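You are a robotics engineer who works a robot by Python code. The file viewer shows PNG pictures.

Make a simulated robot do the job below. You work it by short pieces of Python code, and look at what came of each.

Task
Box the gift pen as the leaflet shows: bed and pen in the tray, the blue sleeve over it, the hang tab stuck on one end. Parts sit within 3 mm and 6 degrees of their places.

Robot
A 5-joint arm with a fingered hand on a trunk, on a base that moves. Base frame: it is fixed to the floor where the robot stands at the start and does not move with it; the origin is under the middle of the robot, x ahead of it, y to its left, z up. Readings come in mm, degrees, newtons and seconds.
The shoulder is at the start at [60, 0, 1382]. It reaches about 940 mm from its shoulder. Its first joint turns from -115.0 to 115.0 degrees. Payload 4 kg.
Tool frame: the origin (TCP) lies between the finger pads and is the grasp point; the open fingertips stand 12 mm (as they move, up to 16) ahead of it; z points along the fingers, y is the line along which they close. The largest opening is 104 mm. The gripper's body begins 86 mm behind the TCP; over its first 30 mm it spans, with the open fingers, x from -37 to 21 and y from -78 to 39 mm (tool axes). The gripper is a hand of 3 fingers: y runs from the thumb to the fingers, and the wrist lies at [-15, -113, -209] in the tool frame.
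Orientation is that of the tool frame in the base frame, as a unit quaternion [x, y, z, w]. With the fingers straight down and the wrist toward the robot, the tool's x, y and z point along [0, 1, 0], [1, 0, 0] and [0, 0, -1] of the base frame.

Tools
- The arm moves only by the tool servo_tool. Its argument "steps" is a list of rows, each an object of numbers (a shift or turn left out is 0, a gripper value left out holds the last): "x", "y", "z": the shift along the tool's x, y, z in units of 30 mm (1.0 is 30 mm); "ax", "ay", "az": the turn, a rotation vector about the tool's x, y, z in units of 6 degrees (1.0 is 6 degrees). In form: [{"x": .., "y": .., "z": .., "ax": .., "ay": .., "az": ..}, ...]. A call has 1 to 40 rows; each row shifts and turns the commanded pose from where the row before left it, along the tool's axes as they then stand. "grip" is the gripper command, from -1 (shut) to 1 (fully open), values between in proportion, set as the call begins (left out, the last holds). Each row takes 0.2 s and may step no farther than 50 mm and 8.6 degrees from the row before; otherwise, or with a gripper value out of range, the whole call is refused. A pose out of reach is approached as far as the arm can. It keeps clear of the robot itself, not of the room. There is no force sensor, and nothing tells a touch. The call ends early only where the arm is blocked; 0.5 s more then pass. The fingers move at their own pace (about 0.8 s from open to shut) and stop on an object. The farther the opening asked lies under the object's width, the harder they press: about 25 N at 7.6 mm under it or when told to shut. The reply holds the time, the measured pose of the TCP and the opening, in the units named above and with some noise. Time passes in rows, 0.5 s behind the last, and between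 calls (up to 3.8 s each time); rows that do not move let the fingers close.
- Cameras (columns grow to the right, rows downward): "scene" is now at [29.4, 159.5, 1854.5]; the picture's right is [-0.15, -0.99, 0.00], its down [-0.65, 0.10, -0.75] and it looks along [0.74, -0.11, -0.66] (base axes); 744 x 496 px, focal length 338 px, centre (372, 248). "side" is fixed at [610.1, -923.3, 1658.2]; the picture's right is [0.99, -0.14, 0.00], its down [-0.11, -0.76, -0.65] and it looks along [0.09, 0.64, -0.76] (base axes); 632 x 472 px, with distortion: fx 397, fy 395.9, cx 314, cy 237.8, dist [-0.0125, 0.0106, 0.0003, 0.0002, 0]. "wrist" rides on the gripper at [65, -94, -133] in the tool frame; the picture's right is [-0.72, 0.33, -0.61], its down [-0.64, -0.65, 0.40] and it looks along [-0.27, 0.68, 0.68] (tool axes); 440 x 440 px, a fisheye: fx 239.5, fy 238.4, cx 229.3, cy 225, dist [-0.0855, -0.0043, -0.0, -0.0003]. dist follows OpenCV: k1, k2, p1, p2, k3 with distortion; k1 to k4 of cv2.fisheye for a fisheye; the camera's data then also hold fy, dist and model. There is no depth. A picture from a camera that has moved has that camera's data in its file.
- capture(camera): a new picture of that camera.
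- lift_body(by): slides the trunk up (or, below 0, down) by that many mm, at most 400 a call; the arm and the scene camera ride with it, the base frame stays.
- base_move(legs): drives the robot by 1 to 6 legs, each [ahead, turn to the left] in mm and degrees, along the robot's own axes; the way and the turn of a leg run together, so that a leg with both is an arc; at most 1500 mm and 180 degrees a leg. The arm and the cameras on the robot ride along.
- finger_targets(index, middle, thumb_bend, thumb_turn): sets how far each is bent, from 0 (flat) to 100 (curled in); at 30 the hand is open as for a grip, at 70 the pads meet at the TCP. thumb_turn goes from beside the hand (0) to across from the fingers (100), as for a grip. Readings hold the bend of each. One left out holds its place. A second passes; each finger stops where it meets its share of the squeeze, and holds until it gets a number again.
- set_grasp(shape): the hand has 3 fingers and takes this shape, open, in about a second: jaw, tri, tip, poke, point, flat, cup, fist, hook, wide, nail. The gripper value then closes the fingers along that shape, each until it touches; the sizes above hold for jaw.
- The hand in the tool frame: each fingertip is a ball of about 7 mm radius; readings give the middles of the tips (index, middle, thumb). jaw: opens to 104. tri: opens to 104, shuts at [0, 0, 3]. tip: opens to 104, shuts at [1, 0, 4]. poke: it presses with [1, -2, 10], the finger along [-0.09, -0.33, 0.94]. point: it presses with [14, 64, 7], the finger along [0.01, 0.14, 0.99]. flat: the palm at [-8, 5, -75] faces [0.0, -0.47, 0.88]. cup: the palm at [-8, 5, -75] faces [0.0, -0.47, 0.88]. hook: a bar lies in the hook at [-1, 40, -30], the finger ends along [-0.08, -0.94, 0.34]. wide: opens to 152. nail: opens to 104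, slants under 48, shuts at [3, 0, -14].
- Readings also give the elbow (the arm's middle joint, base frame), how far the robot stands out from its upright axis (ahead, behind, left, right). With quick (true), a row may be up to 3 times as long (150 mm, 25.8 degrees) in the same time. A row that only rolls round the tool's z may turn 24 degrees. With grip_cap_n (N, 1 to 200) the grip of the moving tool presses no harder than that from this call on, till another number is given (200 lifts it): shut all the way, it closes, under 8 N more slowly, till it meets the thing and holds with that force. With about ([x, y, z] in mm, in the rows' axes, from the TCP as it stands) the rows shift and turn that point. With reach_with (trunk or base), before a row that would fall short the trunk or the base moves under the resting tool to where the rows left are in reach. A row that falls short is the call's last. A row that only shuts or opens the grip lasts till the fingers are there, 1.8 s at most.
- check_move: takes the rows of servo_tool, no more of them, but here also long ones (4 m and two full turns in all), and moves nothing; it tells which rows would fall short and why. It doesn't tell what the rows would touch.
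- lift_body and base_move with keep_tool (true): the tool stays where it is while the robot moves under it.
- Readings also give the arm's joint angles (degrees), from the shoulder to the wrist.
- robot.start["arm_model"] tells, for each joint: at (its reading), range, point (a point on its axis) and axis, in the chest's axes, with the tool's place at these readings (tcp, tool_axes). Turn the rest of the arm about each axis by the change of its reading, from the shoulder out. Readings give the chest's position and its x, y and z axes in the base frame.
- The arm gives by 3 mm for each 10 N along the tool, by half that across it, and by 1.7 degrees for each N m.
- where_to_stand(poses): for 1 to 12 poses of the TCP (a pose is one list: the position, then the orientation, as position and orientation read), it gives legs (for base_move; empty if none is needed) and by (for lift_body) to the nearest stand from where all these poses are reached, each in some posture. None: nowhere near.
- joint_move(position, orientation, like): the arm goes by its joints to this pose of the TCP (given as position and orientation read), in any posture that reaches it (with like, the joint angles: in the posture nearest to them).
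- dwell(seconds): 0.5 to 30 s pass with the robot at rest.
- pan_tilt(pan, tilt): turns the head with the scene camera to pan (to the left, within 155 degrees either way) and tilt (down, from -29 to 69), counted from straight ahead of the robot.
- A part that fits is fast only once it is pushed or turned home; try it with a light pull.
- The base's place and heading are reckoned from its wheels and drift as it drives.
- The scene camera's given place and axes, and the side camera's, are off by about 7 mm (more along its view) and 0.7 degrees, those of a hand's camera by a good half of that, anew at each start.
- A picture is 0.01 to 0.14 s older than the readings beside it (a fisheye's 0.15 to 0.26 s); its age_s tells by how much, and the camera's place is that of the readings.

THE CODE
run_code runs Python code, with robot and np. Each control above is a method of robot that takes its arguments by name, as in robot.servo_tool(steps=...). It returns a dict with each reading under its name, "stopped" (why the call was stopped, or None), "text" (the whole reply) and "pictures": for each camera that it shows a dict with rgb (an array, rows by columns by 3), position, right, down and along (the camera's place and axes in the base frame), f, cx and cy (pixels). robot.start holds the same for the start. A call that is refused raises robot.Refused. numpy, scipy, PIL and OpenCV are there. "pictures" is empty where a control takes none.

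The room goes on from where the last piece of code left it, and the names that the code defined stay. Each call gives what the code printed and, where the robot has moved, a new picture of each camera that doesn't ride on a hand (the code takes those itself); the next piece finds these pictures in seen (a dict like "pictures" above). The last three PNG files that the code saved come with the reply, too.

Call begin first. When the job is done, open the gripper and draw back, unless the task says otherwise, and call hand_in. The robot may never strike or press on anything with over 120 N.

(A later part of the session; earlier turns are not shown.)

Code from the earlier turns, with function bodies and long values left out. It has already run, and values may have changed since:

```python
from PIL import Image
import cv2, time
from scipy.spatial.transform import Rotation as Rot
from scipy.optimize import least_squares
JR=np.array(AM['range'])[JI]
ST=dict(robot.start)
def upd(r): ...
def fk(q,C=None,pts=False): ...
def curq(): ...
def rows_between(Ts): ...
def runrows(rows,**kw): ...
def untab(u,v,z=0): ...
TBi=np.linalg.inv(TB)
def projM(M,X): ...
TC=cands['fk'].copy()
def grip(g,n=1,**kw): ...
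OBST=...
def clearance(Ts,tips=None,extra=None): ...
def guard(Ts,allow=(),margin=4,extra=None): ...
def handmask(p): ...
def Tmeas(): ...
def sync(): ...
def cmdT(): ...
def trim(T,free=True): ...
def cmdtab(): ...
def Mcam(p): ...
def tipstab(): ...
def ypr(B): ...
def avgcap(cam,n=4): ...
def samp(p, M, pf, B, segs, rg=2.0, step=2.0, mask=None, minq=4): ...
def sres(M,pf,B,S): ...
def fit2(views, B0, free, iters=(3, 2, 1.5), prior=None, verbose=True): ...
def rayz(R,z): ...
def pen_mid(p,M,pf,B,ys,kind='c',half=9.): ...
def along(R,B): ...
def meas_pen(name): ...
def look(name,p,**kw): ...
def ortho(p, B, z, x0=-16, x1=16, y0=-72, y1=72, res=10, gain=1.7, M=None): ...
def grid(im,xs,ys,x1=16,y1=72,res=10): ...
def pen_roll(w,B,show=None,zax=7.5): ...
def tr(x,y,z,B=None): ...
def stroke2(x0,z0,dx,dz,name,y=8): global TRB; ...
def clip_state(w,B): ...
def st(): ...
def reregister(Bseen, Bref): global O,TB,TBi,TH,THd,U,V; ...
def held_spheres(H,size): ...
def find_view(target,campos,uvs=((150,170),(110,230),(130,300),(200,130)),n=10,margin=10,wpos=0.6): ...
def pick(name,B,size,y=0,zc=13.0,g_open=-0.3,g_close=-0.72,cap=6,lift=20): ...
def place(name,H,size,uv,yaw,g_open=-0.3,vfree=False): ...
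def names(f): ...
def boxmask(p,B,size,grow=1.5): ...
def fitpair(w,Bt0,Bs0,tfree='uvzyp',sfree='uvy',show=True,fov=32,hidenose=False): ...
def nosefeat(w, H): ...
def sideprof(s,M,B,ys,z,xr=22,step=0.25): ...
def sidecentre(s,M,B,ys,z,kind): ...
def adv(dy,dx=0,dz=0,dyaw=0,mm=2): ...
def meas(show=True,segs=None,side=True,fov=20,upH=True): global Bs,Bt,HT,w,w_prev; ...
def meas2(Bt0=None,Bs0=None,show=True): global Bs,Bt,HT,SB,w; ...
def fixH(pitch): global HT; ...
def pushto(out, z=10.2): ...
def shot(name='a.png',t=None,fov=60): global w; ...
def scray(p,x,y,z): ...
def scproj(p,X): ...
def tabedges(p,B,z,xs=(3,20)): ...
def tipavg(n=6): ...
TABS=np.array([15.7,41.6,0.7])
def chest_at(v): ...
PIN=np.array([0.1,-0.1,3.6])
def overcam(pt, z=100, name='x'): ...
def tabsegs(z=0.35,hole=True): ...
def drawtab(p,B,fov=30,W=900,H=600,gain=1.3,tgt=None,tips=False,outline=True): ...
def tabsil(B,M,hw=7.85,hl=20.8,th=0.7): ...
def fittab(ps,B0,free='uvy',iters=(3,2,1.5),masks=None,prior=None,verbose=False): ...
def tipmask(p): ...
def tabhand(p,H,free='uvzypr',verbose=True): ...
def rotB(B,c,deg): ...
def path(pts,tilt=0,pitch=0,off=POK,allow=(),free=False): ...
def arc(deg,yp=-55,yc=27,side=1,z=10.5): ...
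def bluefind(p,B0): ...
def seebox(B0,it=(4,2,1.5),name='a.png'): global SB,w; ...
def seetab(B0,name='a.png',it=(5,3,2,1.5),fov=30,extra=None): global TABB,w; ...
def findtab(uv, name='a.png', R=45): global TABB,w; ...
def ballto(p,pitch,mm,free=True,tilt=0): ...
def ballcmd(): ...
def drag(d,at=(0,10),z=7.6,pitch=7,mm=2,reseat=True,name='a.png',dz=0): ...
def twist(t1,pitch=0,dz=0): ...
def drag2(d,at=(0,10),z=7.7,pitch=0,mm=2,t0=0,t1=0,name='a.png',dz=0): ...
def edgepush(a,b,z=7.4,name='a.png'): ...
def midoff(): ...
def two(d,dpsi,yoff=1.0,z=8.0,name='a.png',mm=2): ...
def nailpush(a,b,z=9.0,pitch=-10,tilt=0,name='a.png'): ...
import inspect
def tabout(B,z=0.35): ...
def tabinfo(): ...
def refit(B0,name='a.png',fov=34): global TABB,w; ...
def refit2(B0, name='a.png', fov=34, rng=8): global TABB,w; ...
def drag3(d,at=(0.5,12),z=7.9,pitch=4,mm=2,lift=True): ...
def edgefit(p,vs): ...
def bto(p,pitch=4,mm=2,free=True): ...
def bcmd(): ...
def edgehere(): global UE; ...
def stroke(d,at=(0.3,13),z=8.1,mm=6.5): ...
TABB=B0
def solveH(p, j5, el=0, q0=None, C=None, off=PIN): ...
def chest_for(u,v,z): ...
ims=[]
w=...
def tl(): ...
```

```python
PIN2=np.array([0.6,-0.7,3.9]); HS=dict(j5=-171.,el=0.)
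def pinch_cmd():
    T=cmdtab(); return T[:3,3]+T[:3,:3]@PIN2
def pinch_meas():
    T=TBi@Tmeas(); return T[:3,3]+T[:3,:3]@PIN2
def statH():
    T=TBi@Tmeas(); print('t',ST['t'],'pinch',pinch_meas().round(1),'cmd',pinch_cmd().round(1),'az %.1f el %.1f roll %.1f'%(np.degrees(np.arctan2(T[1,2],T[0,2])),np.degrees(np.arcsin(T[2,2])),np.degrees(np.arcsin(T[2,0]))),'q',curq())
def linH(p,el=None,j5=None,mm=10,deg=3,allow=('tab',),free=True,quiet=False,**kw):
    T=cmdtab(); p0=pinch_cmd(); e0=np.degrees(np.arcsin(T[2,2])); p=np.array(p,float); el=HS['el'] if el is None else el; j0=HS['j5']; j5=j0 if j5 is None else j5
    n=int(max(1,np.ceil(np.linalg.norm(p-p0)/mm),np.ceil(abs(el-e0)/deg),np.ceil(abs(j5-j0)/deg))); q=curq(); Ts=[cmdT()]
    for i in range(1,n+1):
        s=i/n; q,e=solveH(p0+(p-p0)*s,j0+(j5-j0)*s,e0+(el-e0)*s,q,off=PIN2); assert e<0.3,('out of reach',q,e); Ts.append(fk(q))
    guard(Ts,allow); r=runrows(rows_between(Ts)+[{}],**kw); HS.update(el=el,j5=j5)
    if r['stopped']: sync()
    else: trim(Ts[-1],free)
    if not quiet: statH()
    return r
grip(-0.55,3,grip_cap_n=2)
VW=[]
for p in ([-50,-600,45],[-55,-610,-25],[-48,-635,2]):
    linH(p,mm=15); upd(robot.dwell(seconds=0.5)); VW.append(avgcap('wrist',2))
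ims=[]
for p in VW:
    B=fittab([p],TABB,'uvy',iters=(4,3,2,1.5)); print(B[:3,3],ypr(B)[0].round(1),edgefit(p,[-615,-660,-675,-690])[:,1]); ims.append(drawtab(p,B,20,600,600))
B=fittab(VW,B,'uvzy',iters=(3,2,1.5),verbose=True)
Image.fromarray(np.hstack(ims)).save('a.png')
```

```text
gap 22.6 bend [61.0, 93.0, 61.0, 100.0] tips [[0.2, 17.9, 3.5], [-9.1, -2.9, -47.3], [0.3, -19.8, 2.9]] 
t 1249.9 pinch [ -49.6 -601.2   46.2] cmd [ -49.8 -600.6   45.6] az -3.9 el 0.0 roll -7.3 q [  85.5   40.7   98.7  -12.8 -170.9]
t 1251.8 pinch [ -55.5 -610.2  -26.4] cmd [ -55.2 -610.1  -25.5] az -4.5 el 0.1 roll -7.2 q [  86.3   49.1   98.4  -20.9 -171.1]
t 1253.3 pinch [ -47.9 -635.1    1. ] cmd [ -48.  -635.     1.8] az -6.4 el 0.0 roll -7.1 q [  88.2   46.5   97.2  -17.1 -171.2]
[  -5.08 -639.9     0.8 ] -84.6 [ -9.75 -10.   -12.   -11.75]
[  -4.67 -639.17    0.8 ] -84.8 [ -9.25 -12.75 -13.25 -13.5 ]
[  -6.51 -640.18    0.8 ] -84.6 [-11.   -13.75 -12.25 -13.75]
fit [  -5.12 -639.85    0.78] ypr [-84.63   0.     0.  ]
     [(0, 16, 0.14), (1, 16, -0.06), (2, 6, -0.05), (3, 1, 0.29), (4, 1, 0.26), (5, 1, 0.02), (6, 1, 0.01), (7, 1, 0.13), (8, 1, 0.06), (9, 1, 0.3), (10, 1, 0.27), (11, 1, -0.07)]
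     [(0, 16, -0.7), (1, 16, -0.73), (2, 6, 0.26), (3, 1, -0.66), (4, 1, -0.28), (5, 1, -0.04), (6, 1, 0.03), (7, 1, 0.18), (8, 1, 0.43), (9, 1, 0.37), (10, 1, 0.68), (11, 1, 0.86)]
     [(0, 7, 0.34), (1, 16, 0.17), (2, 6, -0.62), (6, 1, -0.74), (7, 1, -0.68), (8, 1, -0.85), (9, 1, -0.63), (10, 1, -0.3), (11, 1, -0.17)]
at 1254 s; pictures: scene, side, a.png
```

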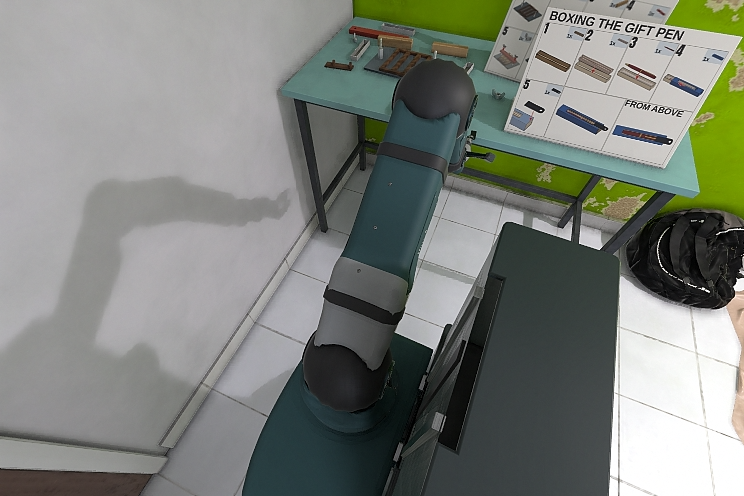

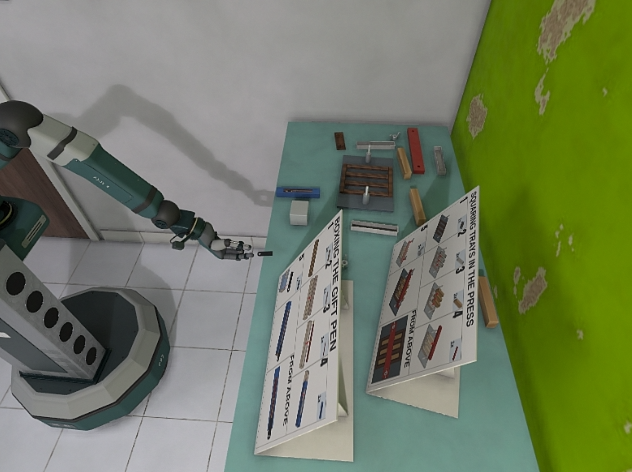

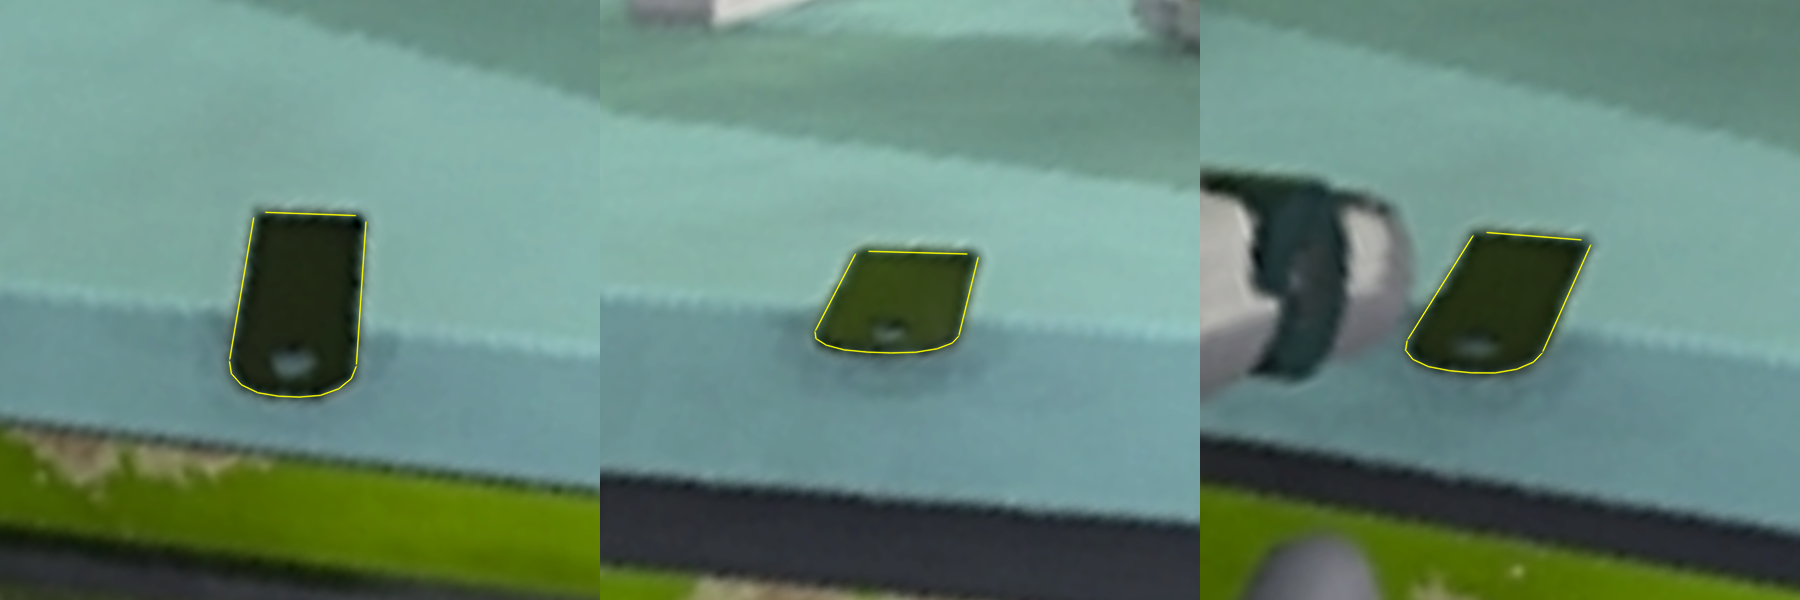

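```python
TABB=B.copy(); OBST['tab']=(TABB,TABS); HOLE=tr(0,-14.3,0.35,TABB); print(HOLE)
grip(-0.73,3,grip_cap_n=2)
tgt=HOLE+[-0.5,0,1.2]
linH(tgt+[-25,2,0],el=2,mm=5); linH(tgt+[-8,0.7,0],mm=3,allow=('tab','table'))
def lookH(B=None,fov=22,fit=True,free='uvy',name='a.png'):
    global w
    upd(robot.dwell(seconds=0.5)); w=avgcap('wrist',2); B=TABB if B is None else B
    if fit: B=fittab([w],B,free,iters=(2,1.5,1.5),masks=[tipmask(w)]); print('tab',B[:3,3],ypr(B))
    t=tipstab(); print('tips in tab',((t[[0,2]]-B[:3,3])@B[:3,:3]).round(1).tolist())
    Image.fromarray(np.hstack([drawtab(w,B,fov,800,800,gain=1.5,tips=True),drawtab(w,B,fov,800,800,gain=1.5,outline=False)])).save(name); return B
B=lookH()
```

```text
[ -19.35 -641.19    1.13]
gap 14.7 bend [64.0, 93.0, 65.0, 100.0] tips [[-0.2, 13.9, 3.7], [-8.9, -3.7, -46.8], [-0.3, -15.0, 3.3]] 
t 1255.9 pinch [ -44.7 -639.     1.3] cmd [ -44.8 -639.1    2.1] az -7.0 el 2.0 roll -7.5 q [  88.5   47.3   97.1  -19.7 -170.9]
t 1257.4 pinch [ -27.6 -641.1    2.5] cmd [ -27.8 -640.6    2.4] az -7.0 el 1.9 roll -7.4 q [  88.6   49.1   92.9  -17.3 -171. ]
tab [  -6.28 -640.75    0.78] [-84.76   0.     0.  ]
tips in tab [[-4.2, -20.8, -13.1], [-0.9, -22.9, 15.6]]
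at 1258 s; pictures: scene, side, a.png
```

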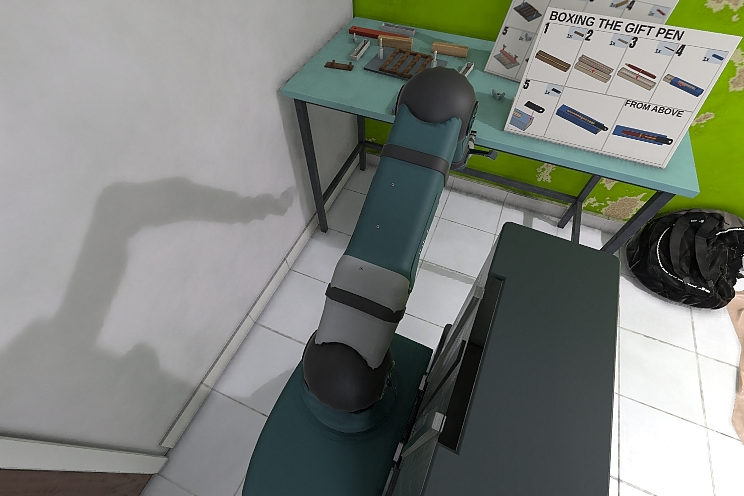

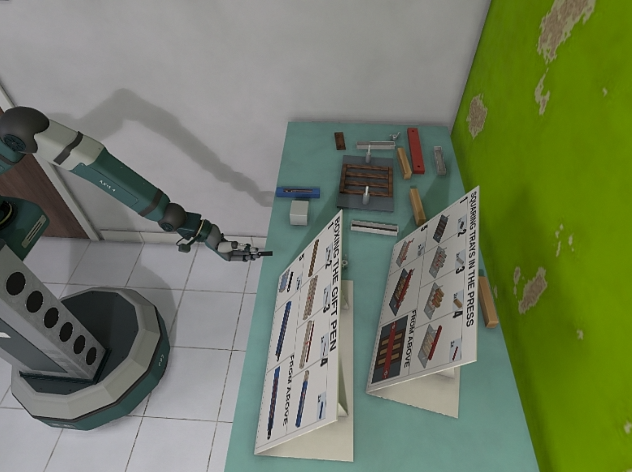

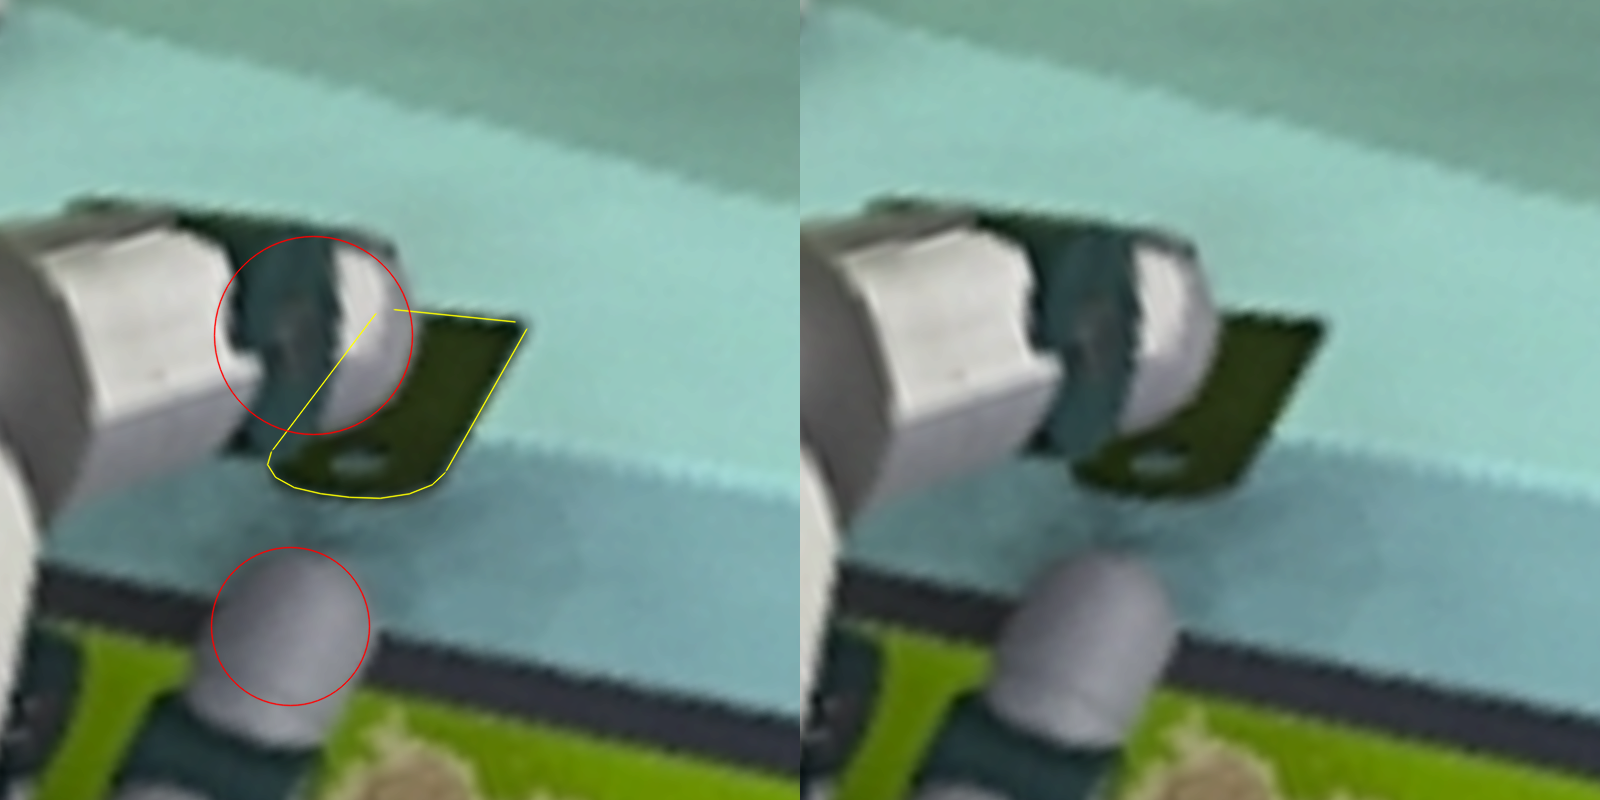

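```python
tgt=np.array([-20.4,-641.9,2.3])
linH(tgt,mm=2,allow=('tab','table'))
grip(-0.86,3,grip_cap_n=2)
B=lookH()
```

```text
t 1259.0 pinch [ -21.5 -642.1    2. ] cmd [ -20.6 -641.9    2.2] az -7.1 el 1.9 roll -7.4 q [  88.7   50.    91.2  -16.4 -171. ]
gap 8.2 bend [67.0, 93.0, 66.0, 100.0] tips [[1.0, 10.9, 3.5], [-8.4, -4.5, -46.1], [-0.2, -12.2, 3.0]] 
tab [  -4.31 -639.55    0.78] [-84.87   0.     0.  ]
tips in tab [[-0.2, -16.0, -9.3], [1.2, -17.6, 13.7]]
at 1261 s; pictures: scene, side, a.png
```

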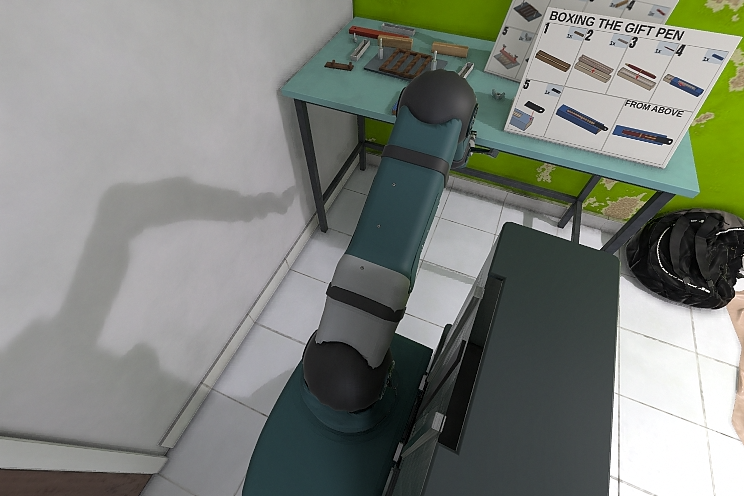

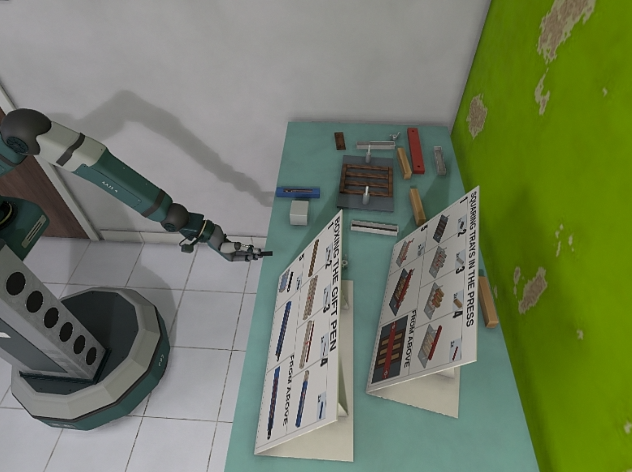

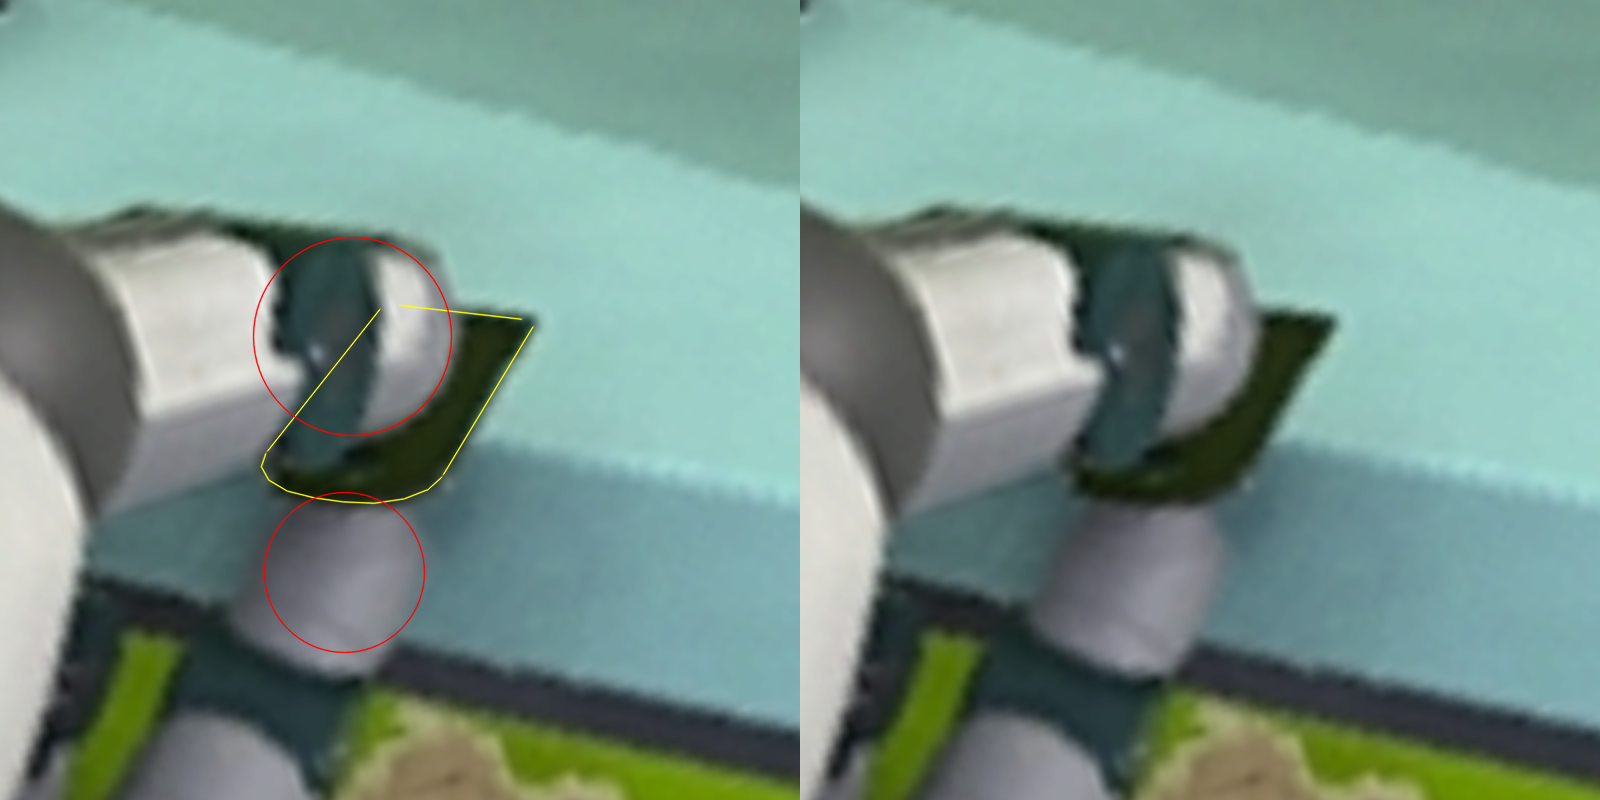

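```python
linH(pinch_cmd()+[1.9,0.5,0],mm=1,allow=('tab','table'),free=False)
B=lookH()
```

```text
t 1261.8 pinch [ -17.9 -642.4    1.9] cmd [ -18.7 -641.4    2.2] az -7.1 el 1.9 roll -7.3 q [  88.7   50.4   90.4  -16.  -171. ]
tab [  -4.37 -640.08    0.78] [-84.64   0.     0.  ]
tips in tab [[-0.0, -13.2, -9.6], [1.4, -14.9, 13.4]]
at 1262 s; pictures: scene, side, a.png
```

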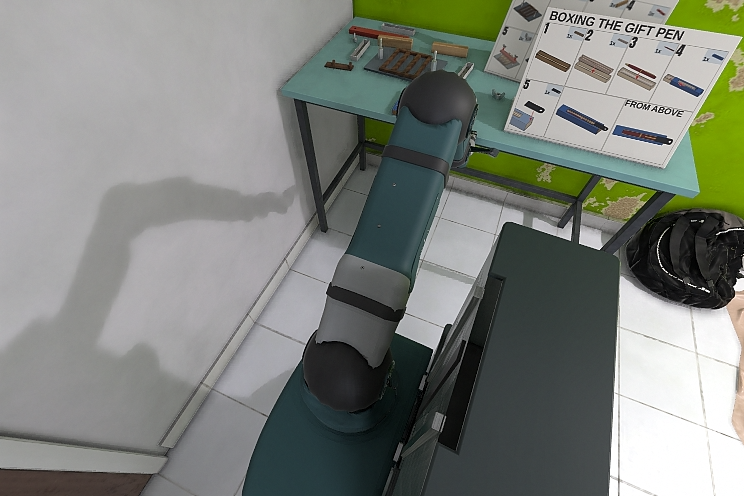

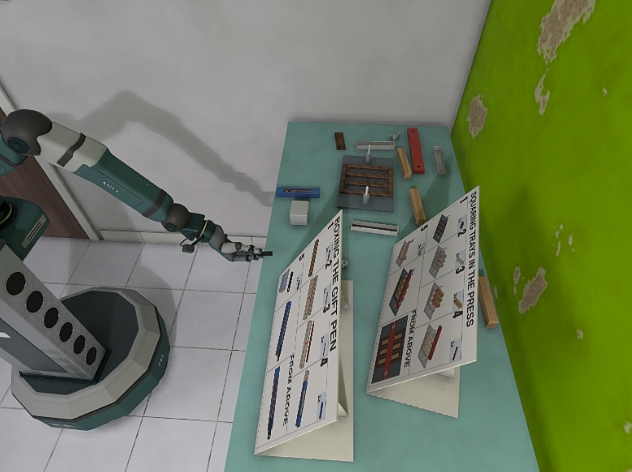

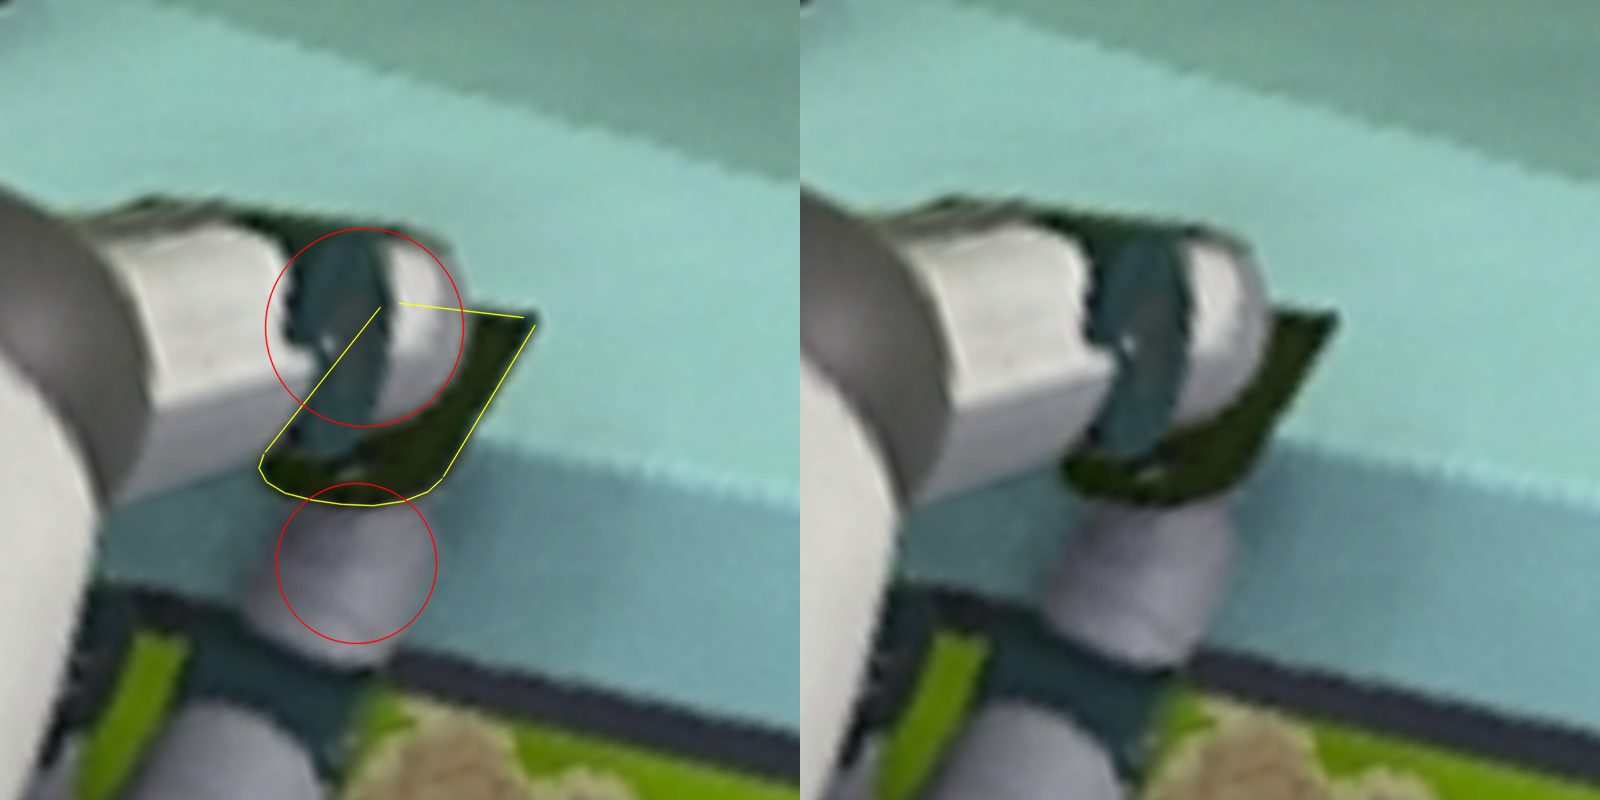

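```python
TABB=B.copy(); T_pick=TBi@Tmeas(); TAB_pick=B.copy()
upd(robot.servo_tool(steps=[{}]*2,grip=-1,grip_cap_n=2)); print(tl())
B=lookH(fit=False); print(tl()); statH()
```

```text
t1263.4 idx[2.4 2.6 4.7] th[ 0.7 -9.2  2.4] d12.1 bend[69.0, 95.0, 70.0, 100.0]
tips in tab [[1.5, -13.7, -0.9], [2.1, -15.3, 11.1]]
t1263.9 idx[1.4 2.1 3.7] th[  0.8 -10.    2.7] d12.2 bend[70.0, 95.0, 69.0, 100.0]
t 1263.9 pinch [ -17.7 -642.4    2.8] cmd [ -18.7 -641.4    2.2] az -7.1 el 2.0 roll -7.3 q [  88.7   50.3   90.4  -16.1 -171. ]
at 1264 s; pictures: scene, side, a.png
```

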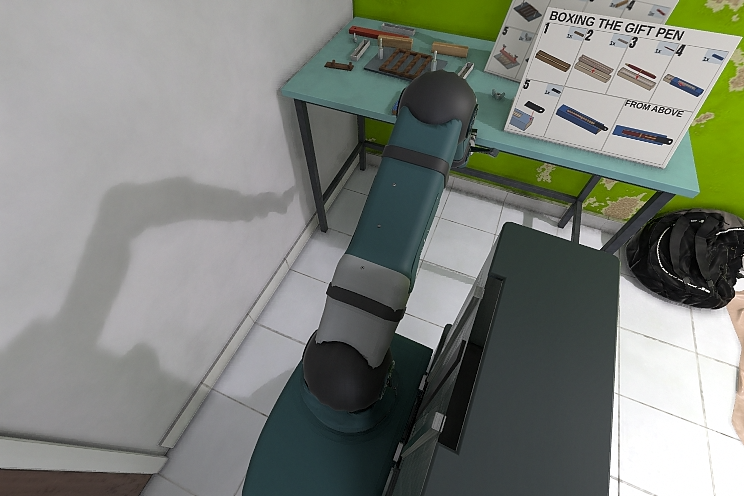

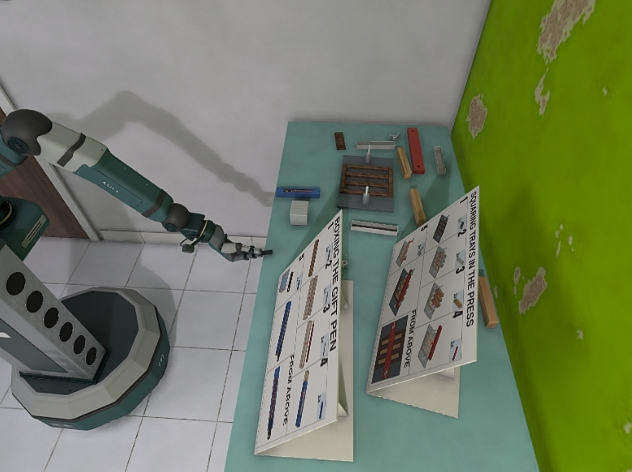

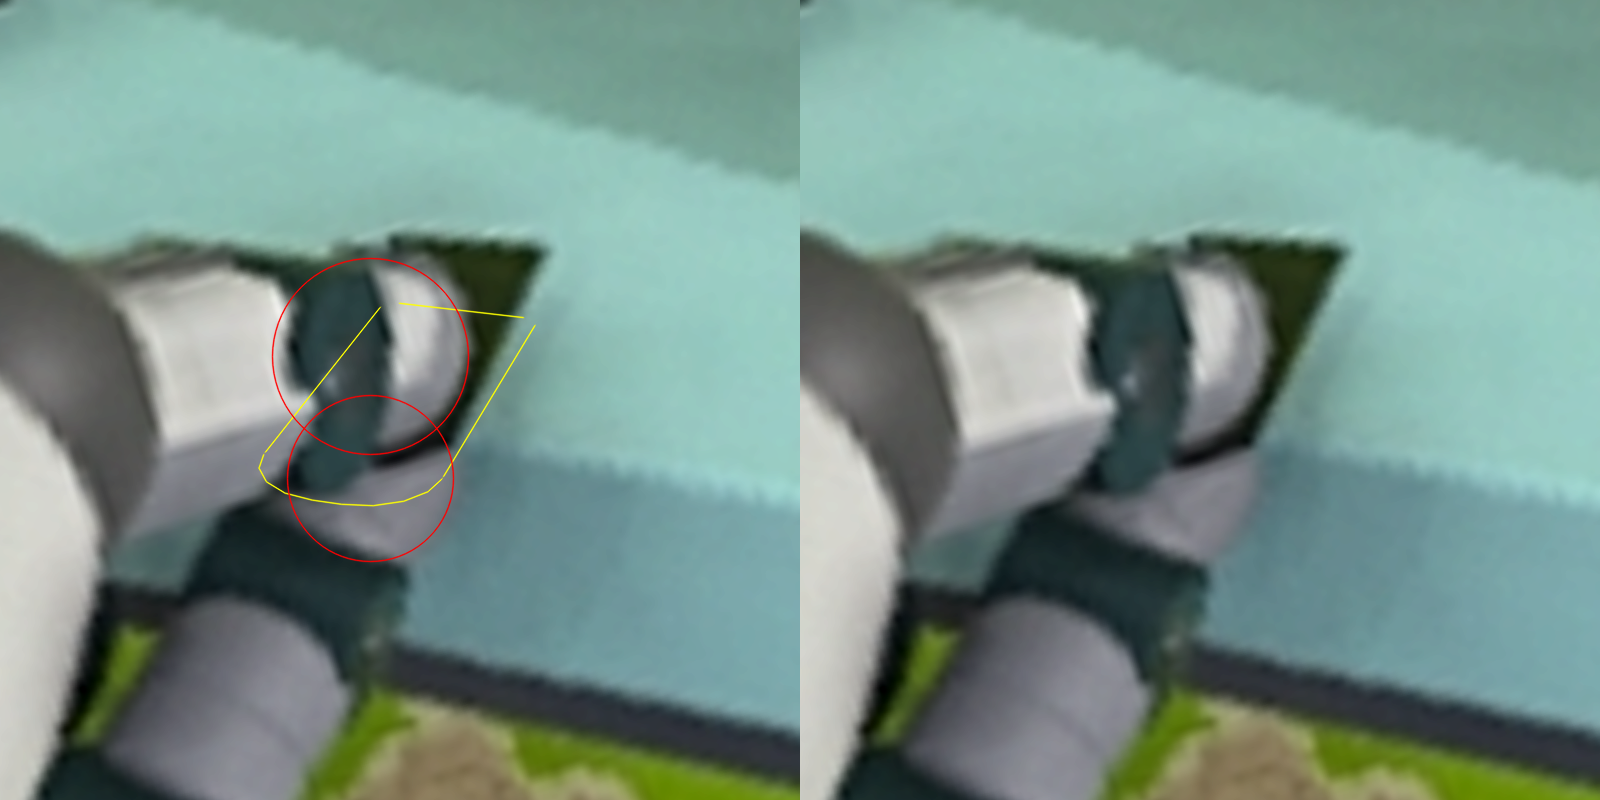

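```python
linH(pinch_cmd()+[-1,0,22],mm=4,allow=('tab','table'),quiet=True); linH([10,-632,48],mm=6,allow=('tab',))
upd(robot.dwell(seconds=0.5)); w=avgcap('wrist',2); print(tl()); W1=w
T=TBi@w['Tm']; c=T[:3,3]+T[:3,:3]@(PIN2+[0,-3,12])
Image.fromarray(drawtab(w,TABB,20,900,900,gain=1.5,tgt=c,outline=False)).save('a.png')
```

```text
t 1267.2 pinch [   9.6 -632.1   47.3] cmd [   9.9 -632.    47.9] az -6.1 el 2.1 roll -7.2 q [  87.9   48.8   84.1   -8.3 -171.2]
t1267.7 idx[1.4 2.1 3.7] th[  0.8 -10.    2.7] d12.2 bend[70.0, 95.0, 69.0, 100.0]
at 1268 s; pictures: scene, side, a.png
```

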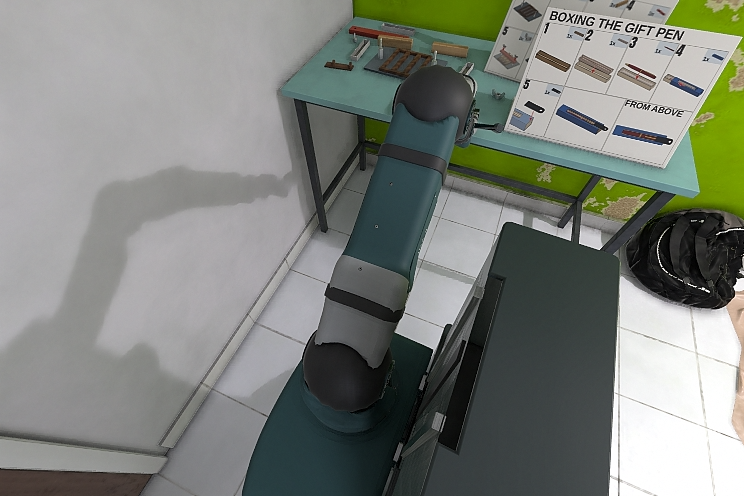

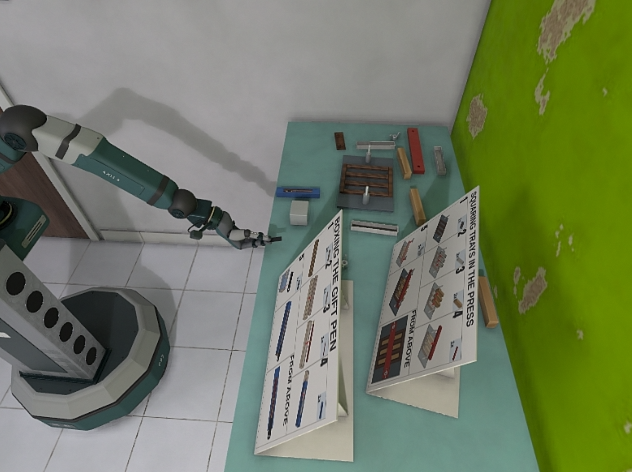

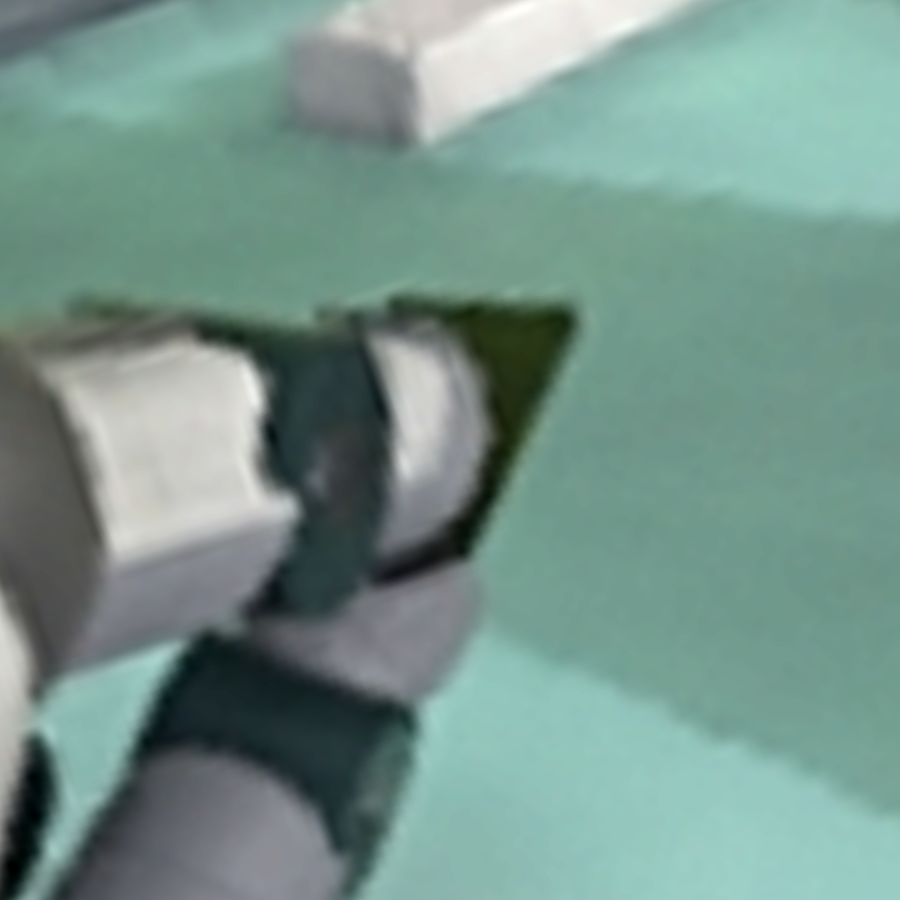

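```python
def thumbmask(p,r=8.2):
    m=np.zeros((440*4,440*4),np.uint8); t=np.array(p['st']['fingertips'])
    for s in np.linspace(0,1.5,9):
        c=t[2]+np.array([0,-6,-22])*s; uv=projM(TC,c[None])[0]; cv2.circle(m,(int(uv[0]*4+2),int(uv[1]*4+2)),int(((r+(s>0)*1.5)*240/np.linalg.norm(c-TC[:3,3])+0.7)*4),1,-1)
    return m[2::4,2::4]>0
def inhand(p,H0,name='a.png',pr=(.7,.5,.9,5,6,6),verbose=True):
    # tab pose in the tool frame; turned about the hole, which is tied to the middle between the fingertips
    T=TBi@p['Tm']; M=Mcam(p); t=np.array(p['st']['fingertips']); mid=(t[0]+t[2])/2; mk=thumbmask(p); hl=np.array([0,-14.3,.35])
    def HH(x):
        H=H0.copy(); H[:3,:3]=H0[:3,:3]@Rot.from_rotvec(np.radians(x[3:])).as_matrix(); H[:3,3]=mid+x[:3]-H[:3,:3]@hl; return H
    x=np.zeros(6)
    for rg in (4,3,2,1.5,1.2):
        B=T@HH(x); S=samp(p,M,projM,B,tabsil(B,M),rg,2.,mk)
        def f(x):
            e=sres(M,projM,T@HH(x),S)/.3/(1 if rg<3 else 3); return np.r_[np.sign(e)*np.sqrt(np.log1p(e*e)),x/np.array(pr)]
        x=least_squares(f,x).x
    H=HH(x); B=T@H; e=sres(M,projM,B,S)
    if verbose:
        print('hole-mid',x[:3].round(1),'turn',x[3:].round(1),'axis in tool',H[:3,1].round(3),'normal',H[:3,2].round(3),'hole in tool',(H[:3,3]+H[:3,:3]@hl).round(1),'sq end',(H[:3,3]+H[:3,1]*20.8).round(1))
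        print('   ',[(int(i),int((S[:,7]==i).sum()),round(float(np.median(e[S[:,7]==i])),2)) for i in np.unique(S[:,7])])
    if name: Image.fromarray(drawtab(p,B,20,900,900,gain=1.5,tips=True)).save(name)
    return H
H0=np.linalg.inv(T_pick)@TAB_pick; H0[:3,:3]=H0[:3,:3]@Rot.from_euler('xy',[6,6],degrees=True).as_matrix(); print(H0[:3,:3])
H1=inhand(W1,H0)
upd(robot.dwell(seconds=4)); w=avgcap('wrist',2); print(tl()); H2=inhand(w,H0,'b.png')
```

```text
[[ 0.98 -0.21 -0.  ]
 [-0.01 -0.04 -1.  ]
 [ 0.21  0.98 -0.05]]
hole-mid [-0.3 -0.  -0.2] turn [-2.1 -6.6  2.1] axis in tool [-0.24 -0.    0.97] normal [-0.12 -0.99 -0.04] hole in tool [ 0.8 -4.   3. ] sq end [-7.7 -3.8 37.1]
    [(1, 15, -0.0), (2, 6, 0.01)]
t1271.7 idx[1.4 2.1 3.7] th[  0.8 -10.    2.7] d12.2 bend[70.0, 95.0, 69.0, 100.0]
hole-mid [-0.3 -0.  -0.2] turn [-2.1 -6.5  2.1] axis in tool [-0.24 -0.    0.97] normal [-0.12 -0.99 -0.04] hole in tool [ 0.8 -4.   3. ] sq end [-7.7 -3.8 37.1]
    [(1, 15, -0.01), (2, 6, -0.0)]
at 1272 s; pictures: scene, side, a.png, b.png
```

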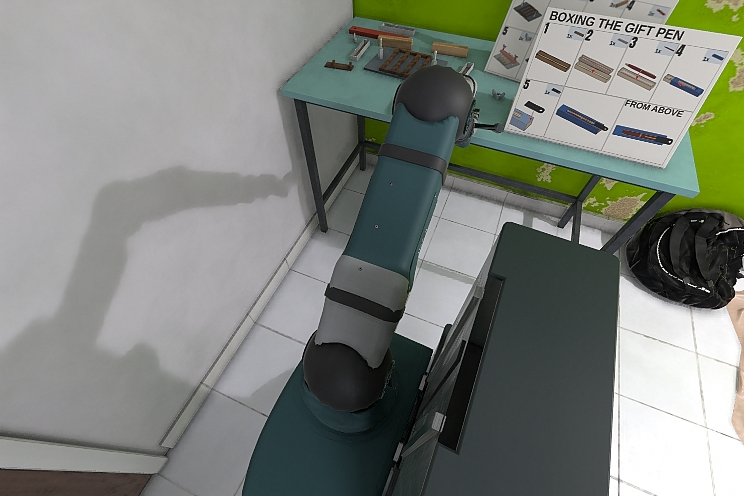

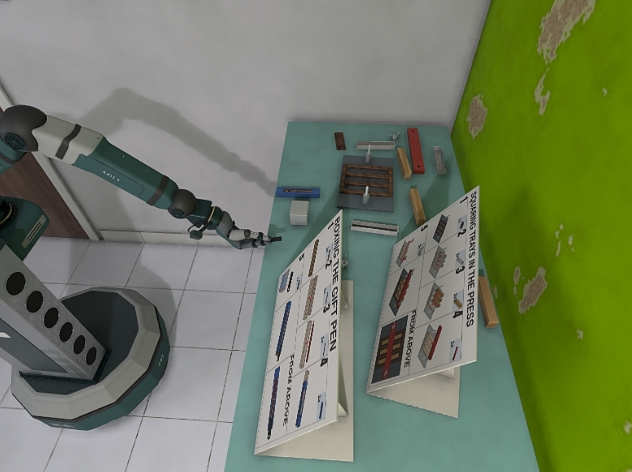

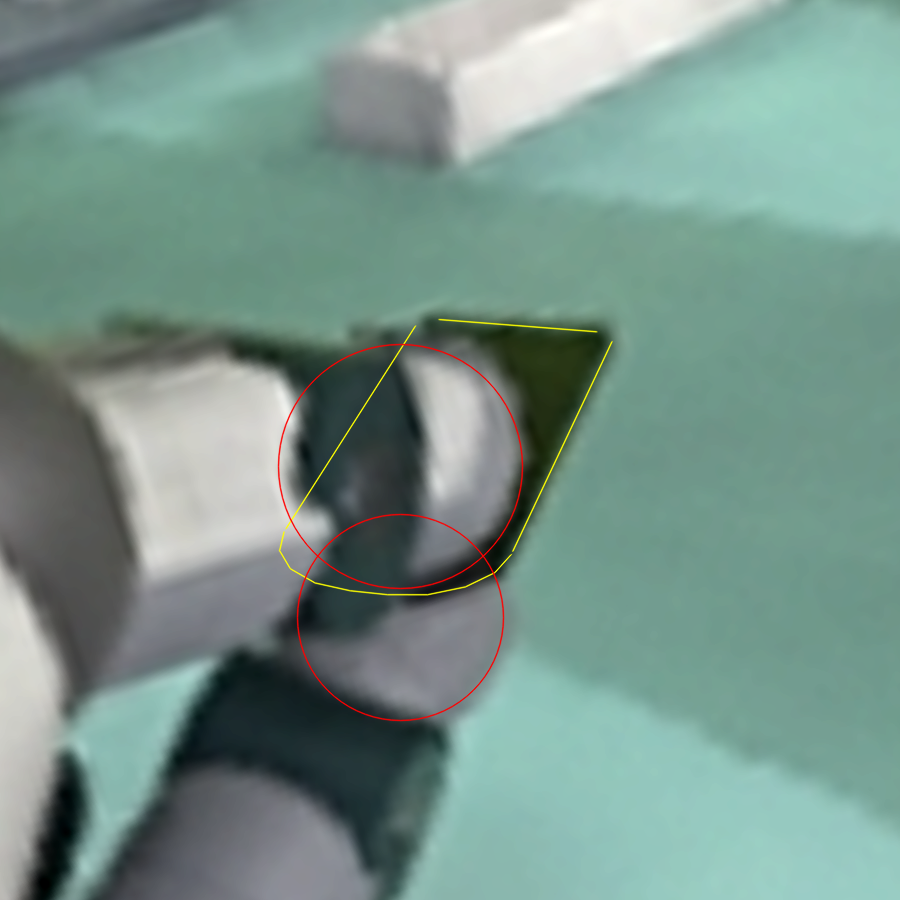

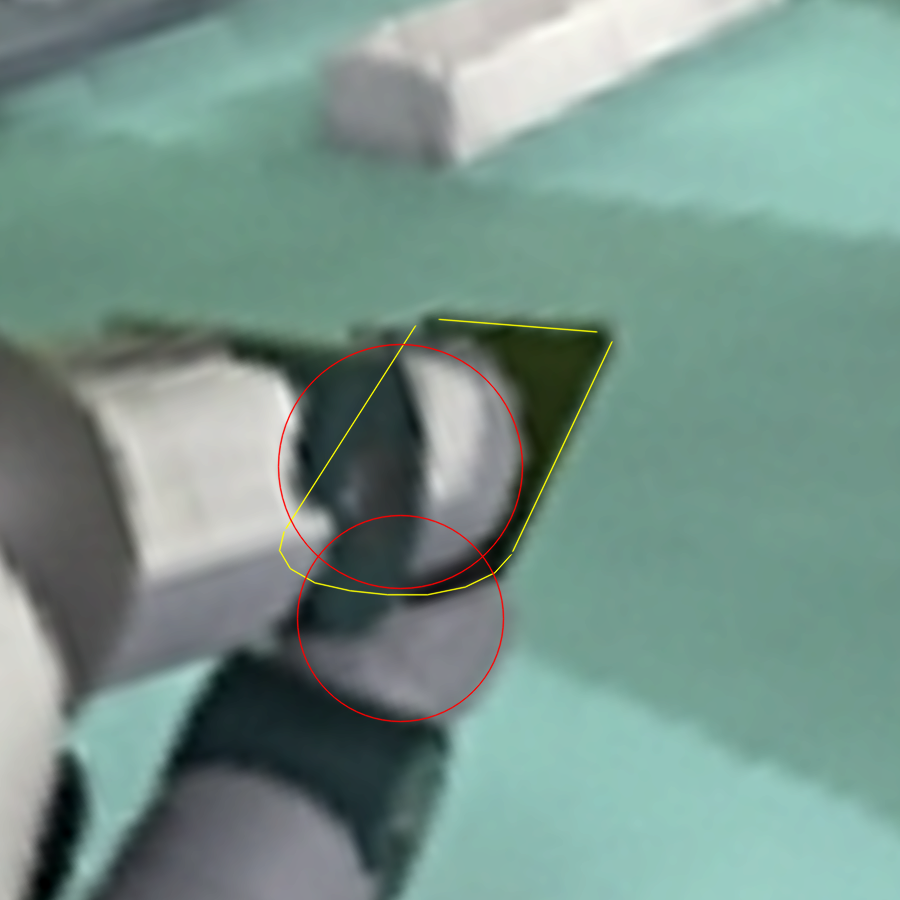

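```python
def pathH(q0,keys,mm=15,deg=7):
    # keys: (pinch point, sum of the three pitch joints, j5)
    def sol(p,sm,j5,q):
        X=untab(*p)
        def f(x):
            F=fk(np.r_[x,sm-x[1]-x[2],j5]); return F[:3,3]+F[:3,:3]@PIN2-X
        s=least_squares(f,q[:3]); qq=np.r_[s.x,sm-s.x[1]-s.x[2],j5]; assert np.linalg.norm(f(s.x))<.1 and (qq>JR[:,0]).all() and (qq<JR[:,1]).all(),qq; return qq
    F=TBi@fk(q0); a=(F[:3,3]+F[:3,:3]@PIN2,q0[1:4].sum(),q0[4]); Q=[q0]
    for b in keys:
        n=int(max(1,np.ceil(np.linalg.norm(np.array(b[0])-a[0])/mm),np.ceil(np.hypot(b[1]-a[1],b[2]-a[2])/deg)))
        for i in range(1,n+1):
            s=i/n; Q.append(sol(a[0]+(np.array(b[0])-a[0])*s,a[1]+(b[1]-a[1])*s,a[2]+(b[2]-a[2])*s,Q[-1]))
        a=(np.array(b[0],float),b[1],b[2])
    return Q
q0=curq(); keys=[([15,-620,70],q0[1:4].sum(),-171),([15,-620,70],120,-60),([10,-620,70],90,0),([5,-620,66],54,0)]
Q=pathH(q0,keys); Ts=[fk(q) for q in Q]; print(len(Q)); 
ex=np.array([np.r_[H1[:3,3]+H1[:3,1]*s,8] for s in(-13,0,14)])
print({k:round(v) for k,v in clearance(Ts,extra=ex).items() if v<120})
for q,T in list(zip(Q,Ts))[::4]+[(Q[-1],Ts[-1])]:
    B=TBi@T@H1; print(q.round(0),'tab',B[:3,3].round(0),'axis',B[:3,1].round(2),'n',B[:3,2].round(2),'cam',(TBi@T@TC)[:3,3].round(0))
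R=rows_between(Ts); print(max(np.linalg.norm([r['ax'],r['ay'],r['az']]) for r in R)*6)
```

```text
35
{'table': 11, 'block': 57, 'leaf1': 73, 'tab': 2}
[  88.   49.   84.   -8. -171.] tab [  23. -631.   51.] axis [0.99 0.14 0.07] n [-0.07  0.01  1.  ] cam [-131. -695.  125.]
[  86.   47.   82.   -5. -157.] tab [  28. -621.   74.] axis [1.   0.01 0.1 ] n [-0.09 -0.19  0.98] cam [-133. -680.  133.]
[  86.   47.   80.   -5. -129.] tab [  27. -626.   73.] axis [ 0.96 -0.28  0.05] n [-0.2  -0.52  0.83] cam [-147. -662.  110.]
[  86.   47.   78.   -3. -102.] tab [  25. -629.   70.] axis [ 0.86 -0.5  -0.1 ] n [-0.37 -0.74  0.56] cam [-155. -632.   97.]
[ 86.  48.  75.  -2. -74.] tab [  23. -631.   66.] axis [ 0.71 -0.62 -0.33] n [-0.57 -0.78  0.24] cam [-154. -599.   97.]
[ 87.  47.  79. -12. -48.] tab [  20. -630.   62.] axis [ 0.62 -0.6  -0.51] n [-0.75 -0.65 -0.13] cam [-150. -571.   93.]
[ 88.  47.  86. -31. -24.] tab [  19. -627.   60.] axis [ 0.65 -0.48 -0.59] n [-0.76 -0.41 -0.51] cam [-146. -553.   82.]
[ 90.  51.  89. -50.   0.] tab [  18. -624.   60.] axis [ 0.76 -0.28 -0.59] n [-0.63 -0.1  -0.77] cam [-146. -547.   76.]
[ 90.  65.  83. -81.   0.] tab [  19. -624.   62.] axis [ 0.93 -0.29 -0.22] n [-0.26 -0.11 -0.96] cam [-138. -547.    8.]
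[ 90.  73.  73. -93.   0.] tab [  18. -624.   63.] axis [ 0.96 -0.29 -0.02] n [-0.06 -0.12 -0.99] cam [-124. -548.  -23.]
7.085050710149702
at 1272 s; pictures: none, as the robot has not moved
```

```python
OBST.pop('tab',None)
keys=[([15,-620,72],q0[1:4].sum(),-171),([15,-620,74],120,-60),([10,-620,76],90,0),([4,-620,74],54,0)]
Q=pathH(q0,keys); Ts=[cmdT()]+[fk(q) for q in Q[1:]]; guard(Ts,extra=ex); print({k:round(v) for k,v in clearance(Ts,extra=ex).items() if v<120})
r=runrows(rows_between(Ts)+[{}]); print(r['stopped']); sync(); HS.update(j5=0.,el=0.); statH(); print(tl())
upd(robot.dwell(seconds=0.5)); w=avgcap('wrist',2); H2=inhand(w,H1,'a.png'); Image.fromarray(w['rgb']).resize((880,880)).save('b.png')
```

```text
{'table': 10, 'block': 59, 'leaf1': 73}
None
t 1279.0 pinch [   3.7 -619.    74. ] cmd [   3.7 -619.    74. ] az -2.5 el -0.8 roll 0.1 q [ 89.7  72.3  74.4 -92.9   0.1]
t1279.0 idx[1.4 2.1 3.7] th[  0.8 -10.    2.7] d12.2 bend[70.0, 95.0, 69.0, 100.0]
hole-mid [-0.4 -0.  -0.2] turn [-1.1 -3.4  0.4] axis in tool [-0.25  0.02  0.97] normal [-0.19 -0.98 -0.03] hole in tool [ 0.7 -4.   3. ] sq end [-7.9 -3.1 37. ]
    [(1, 13, -0.03), (2, 6, -0.02)]
at 1280 s; pictures: scene, side, a.png, b.png
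```

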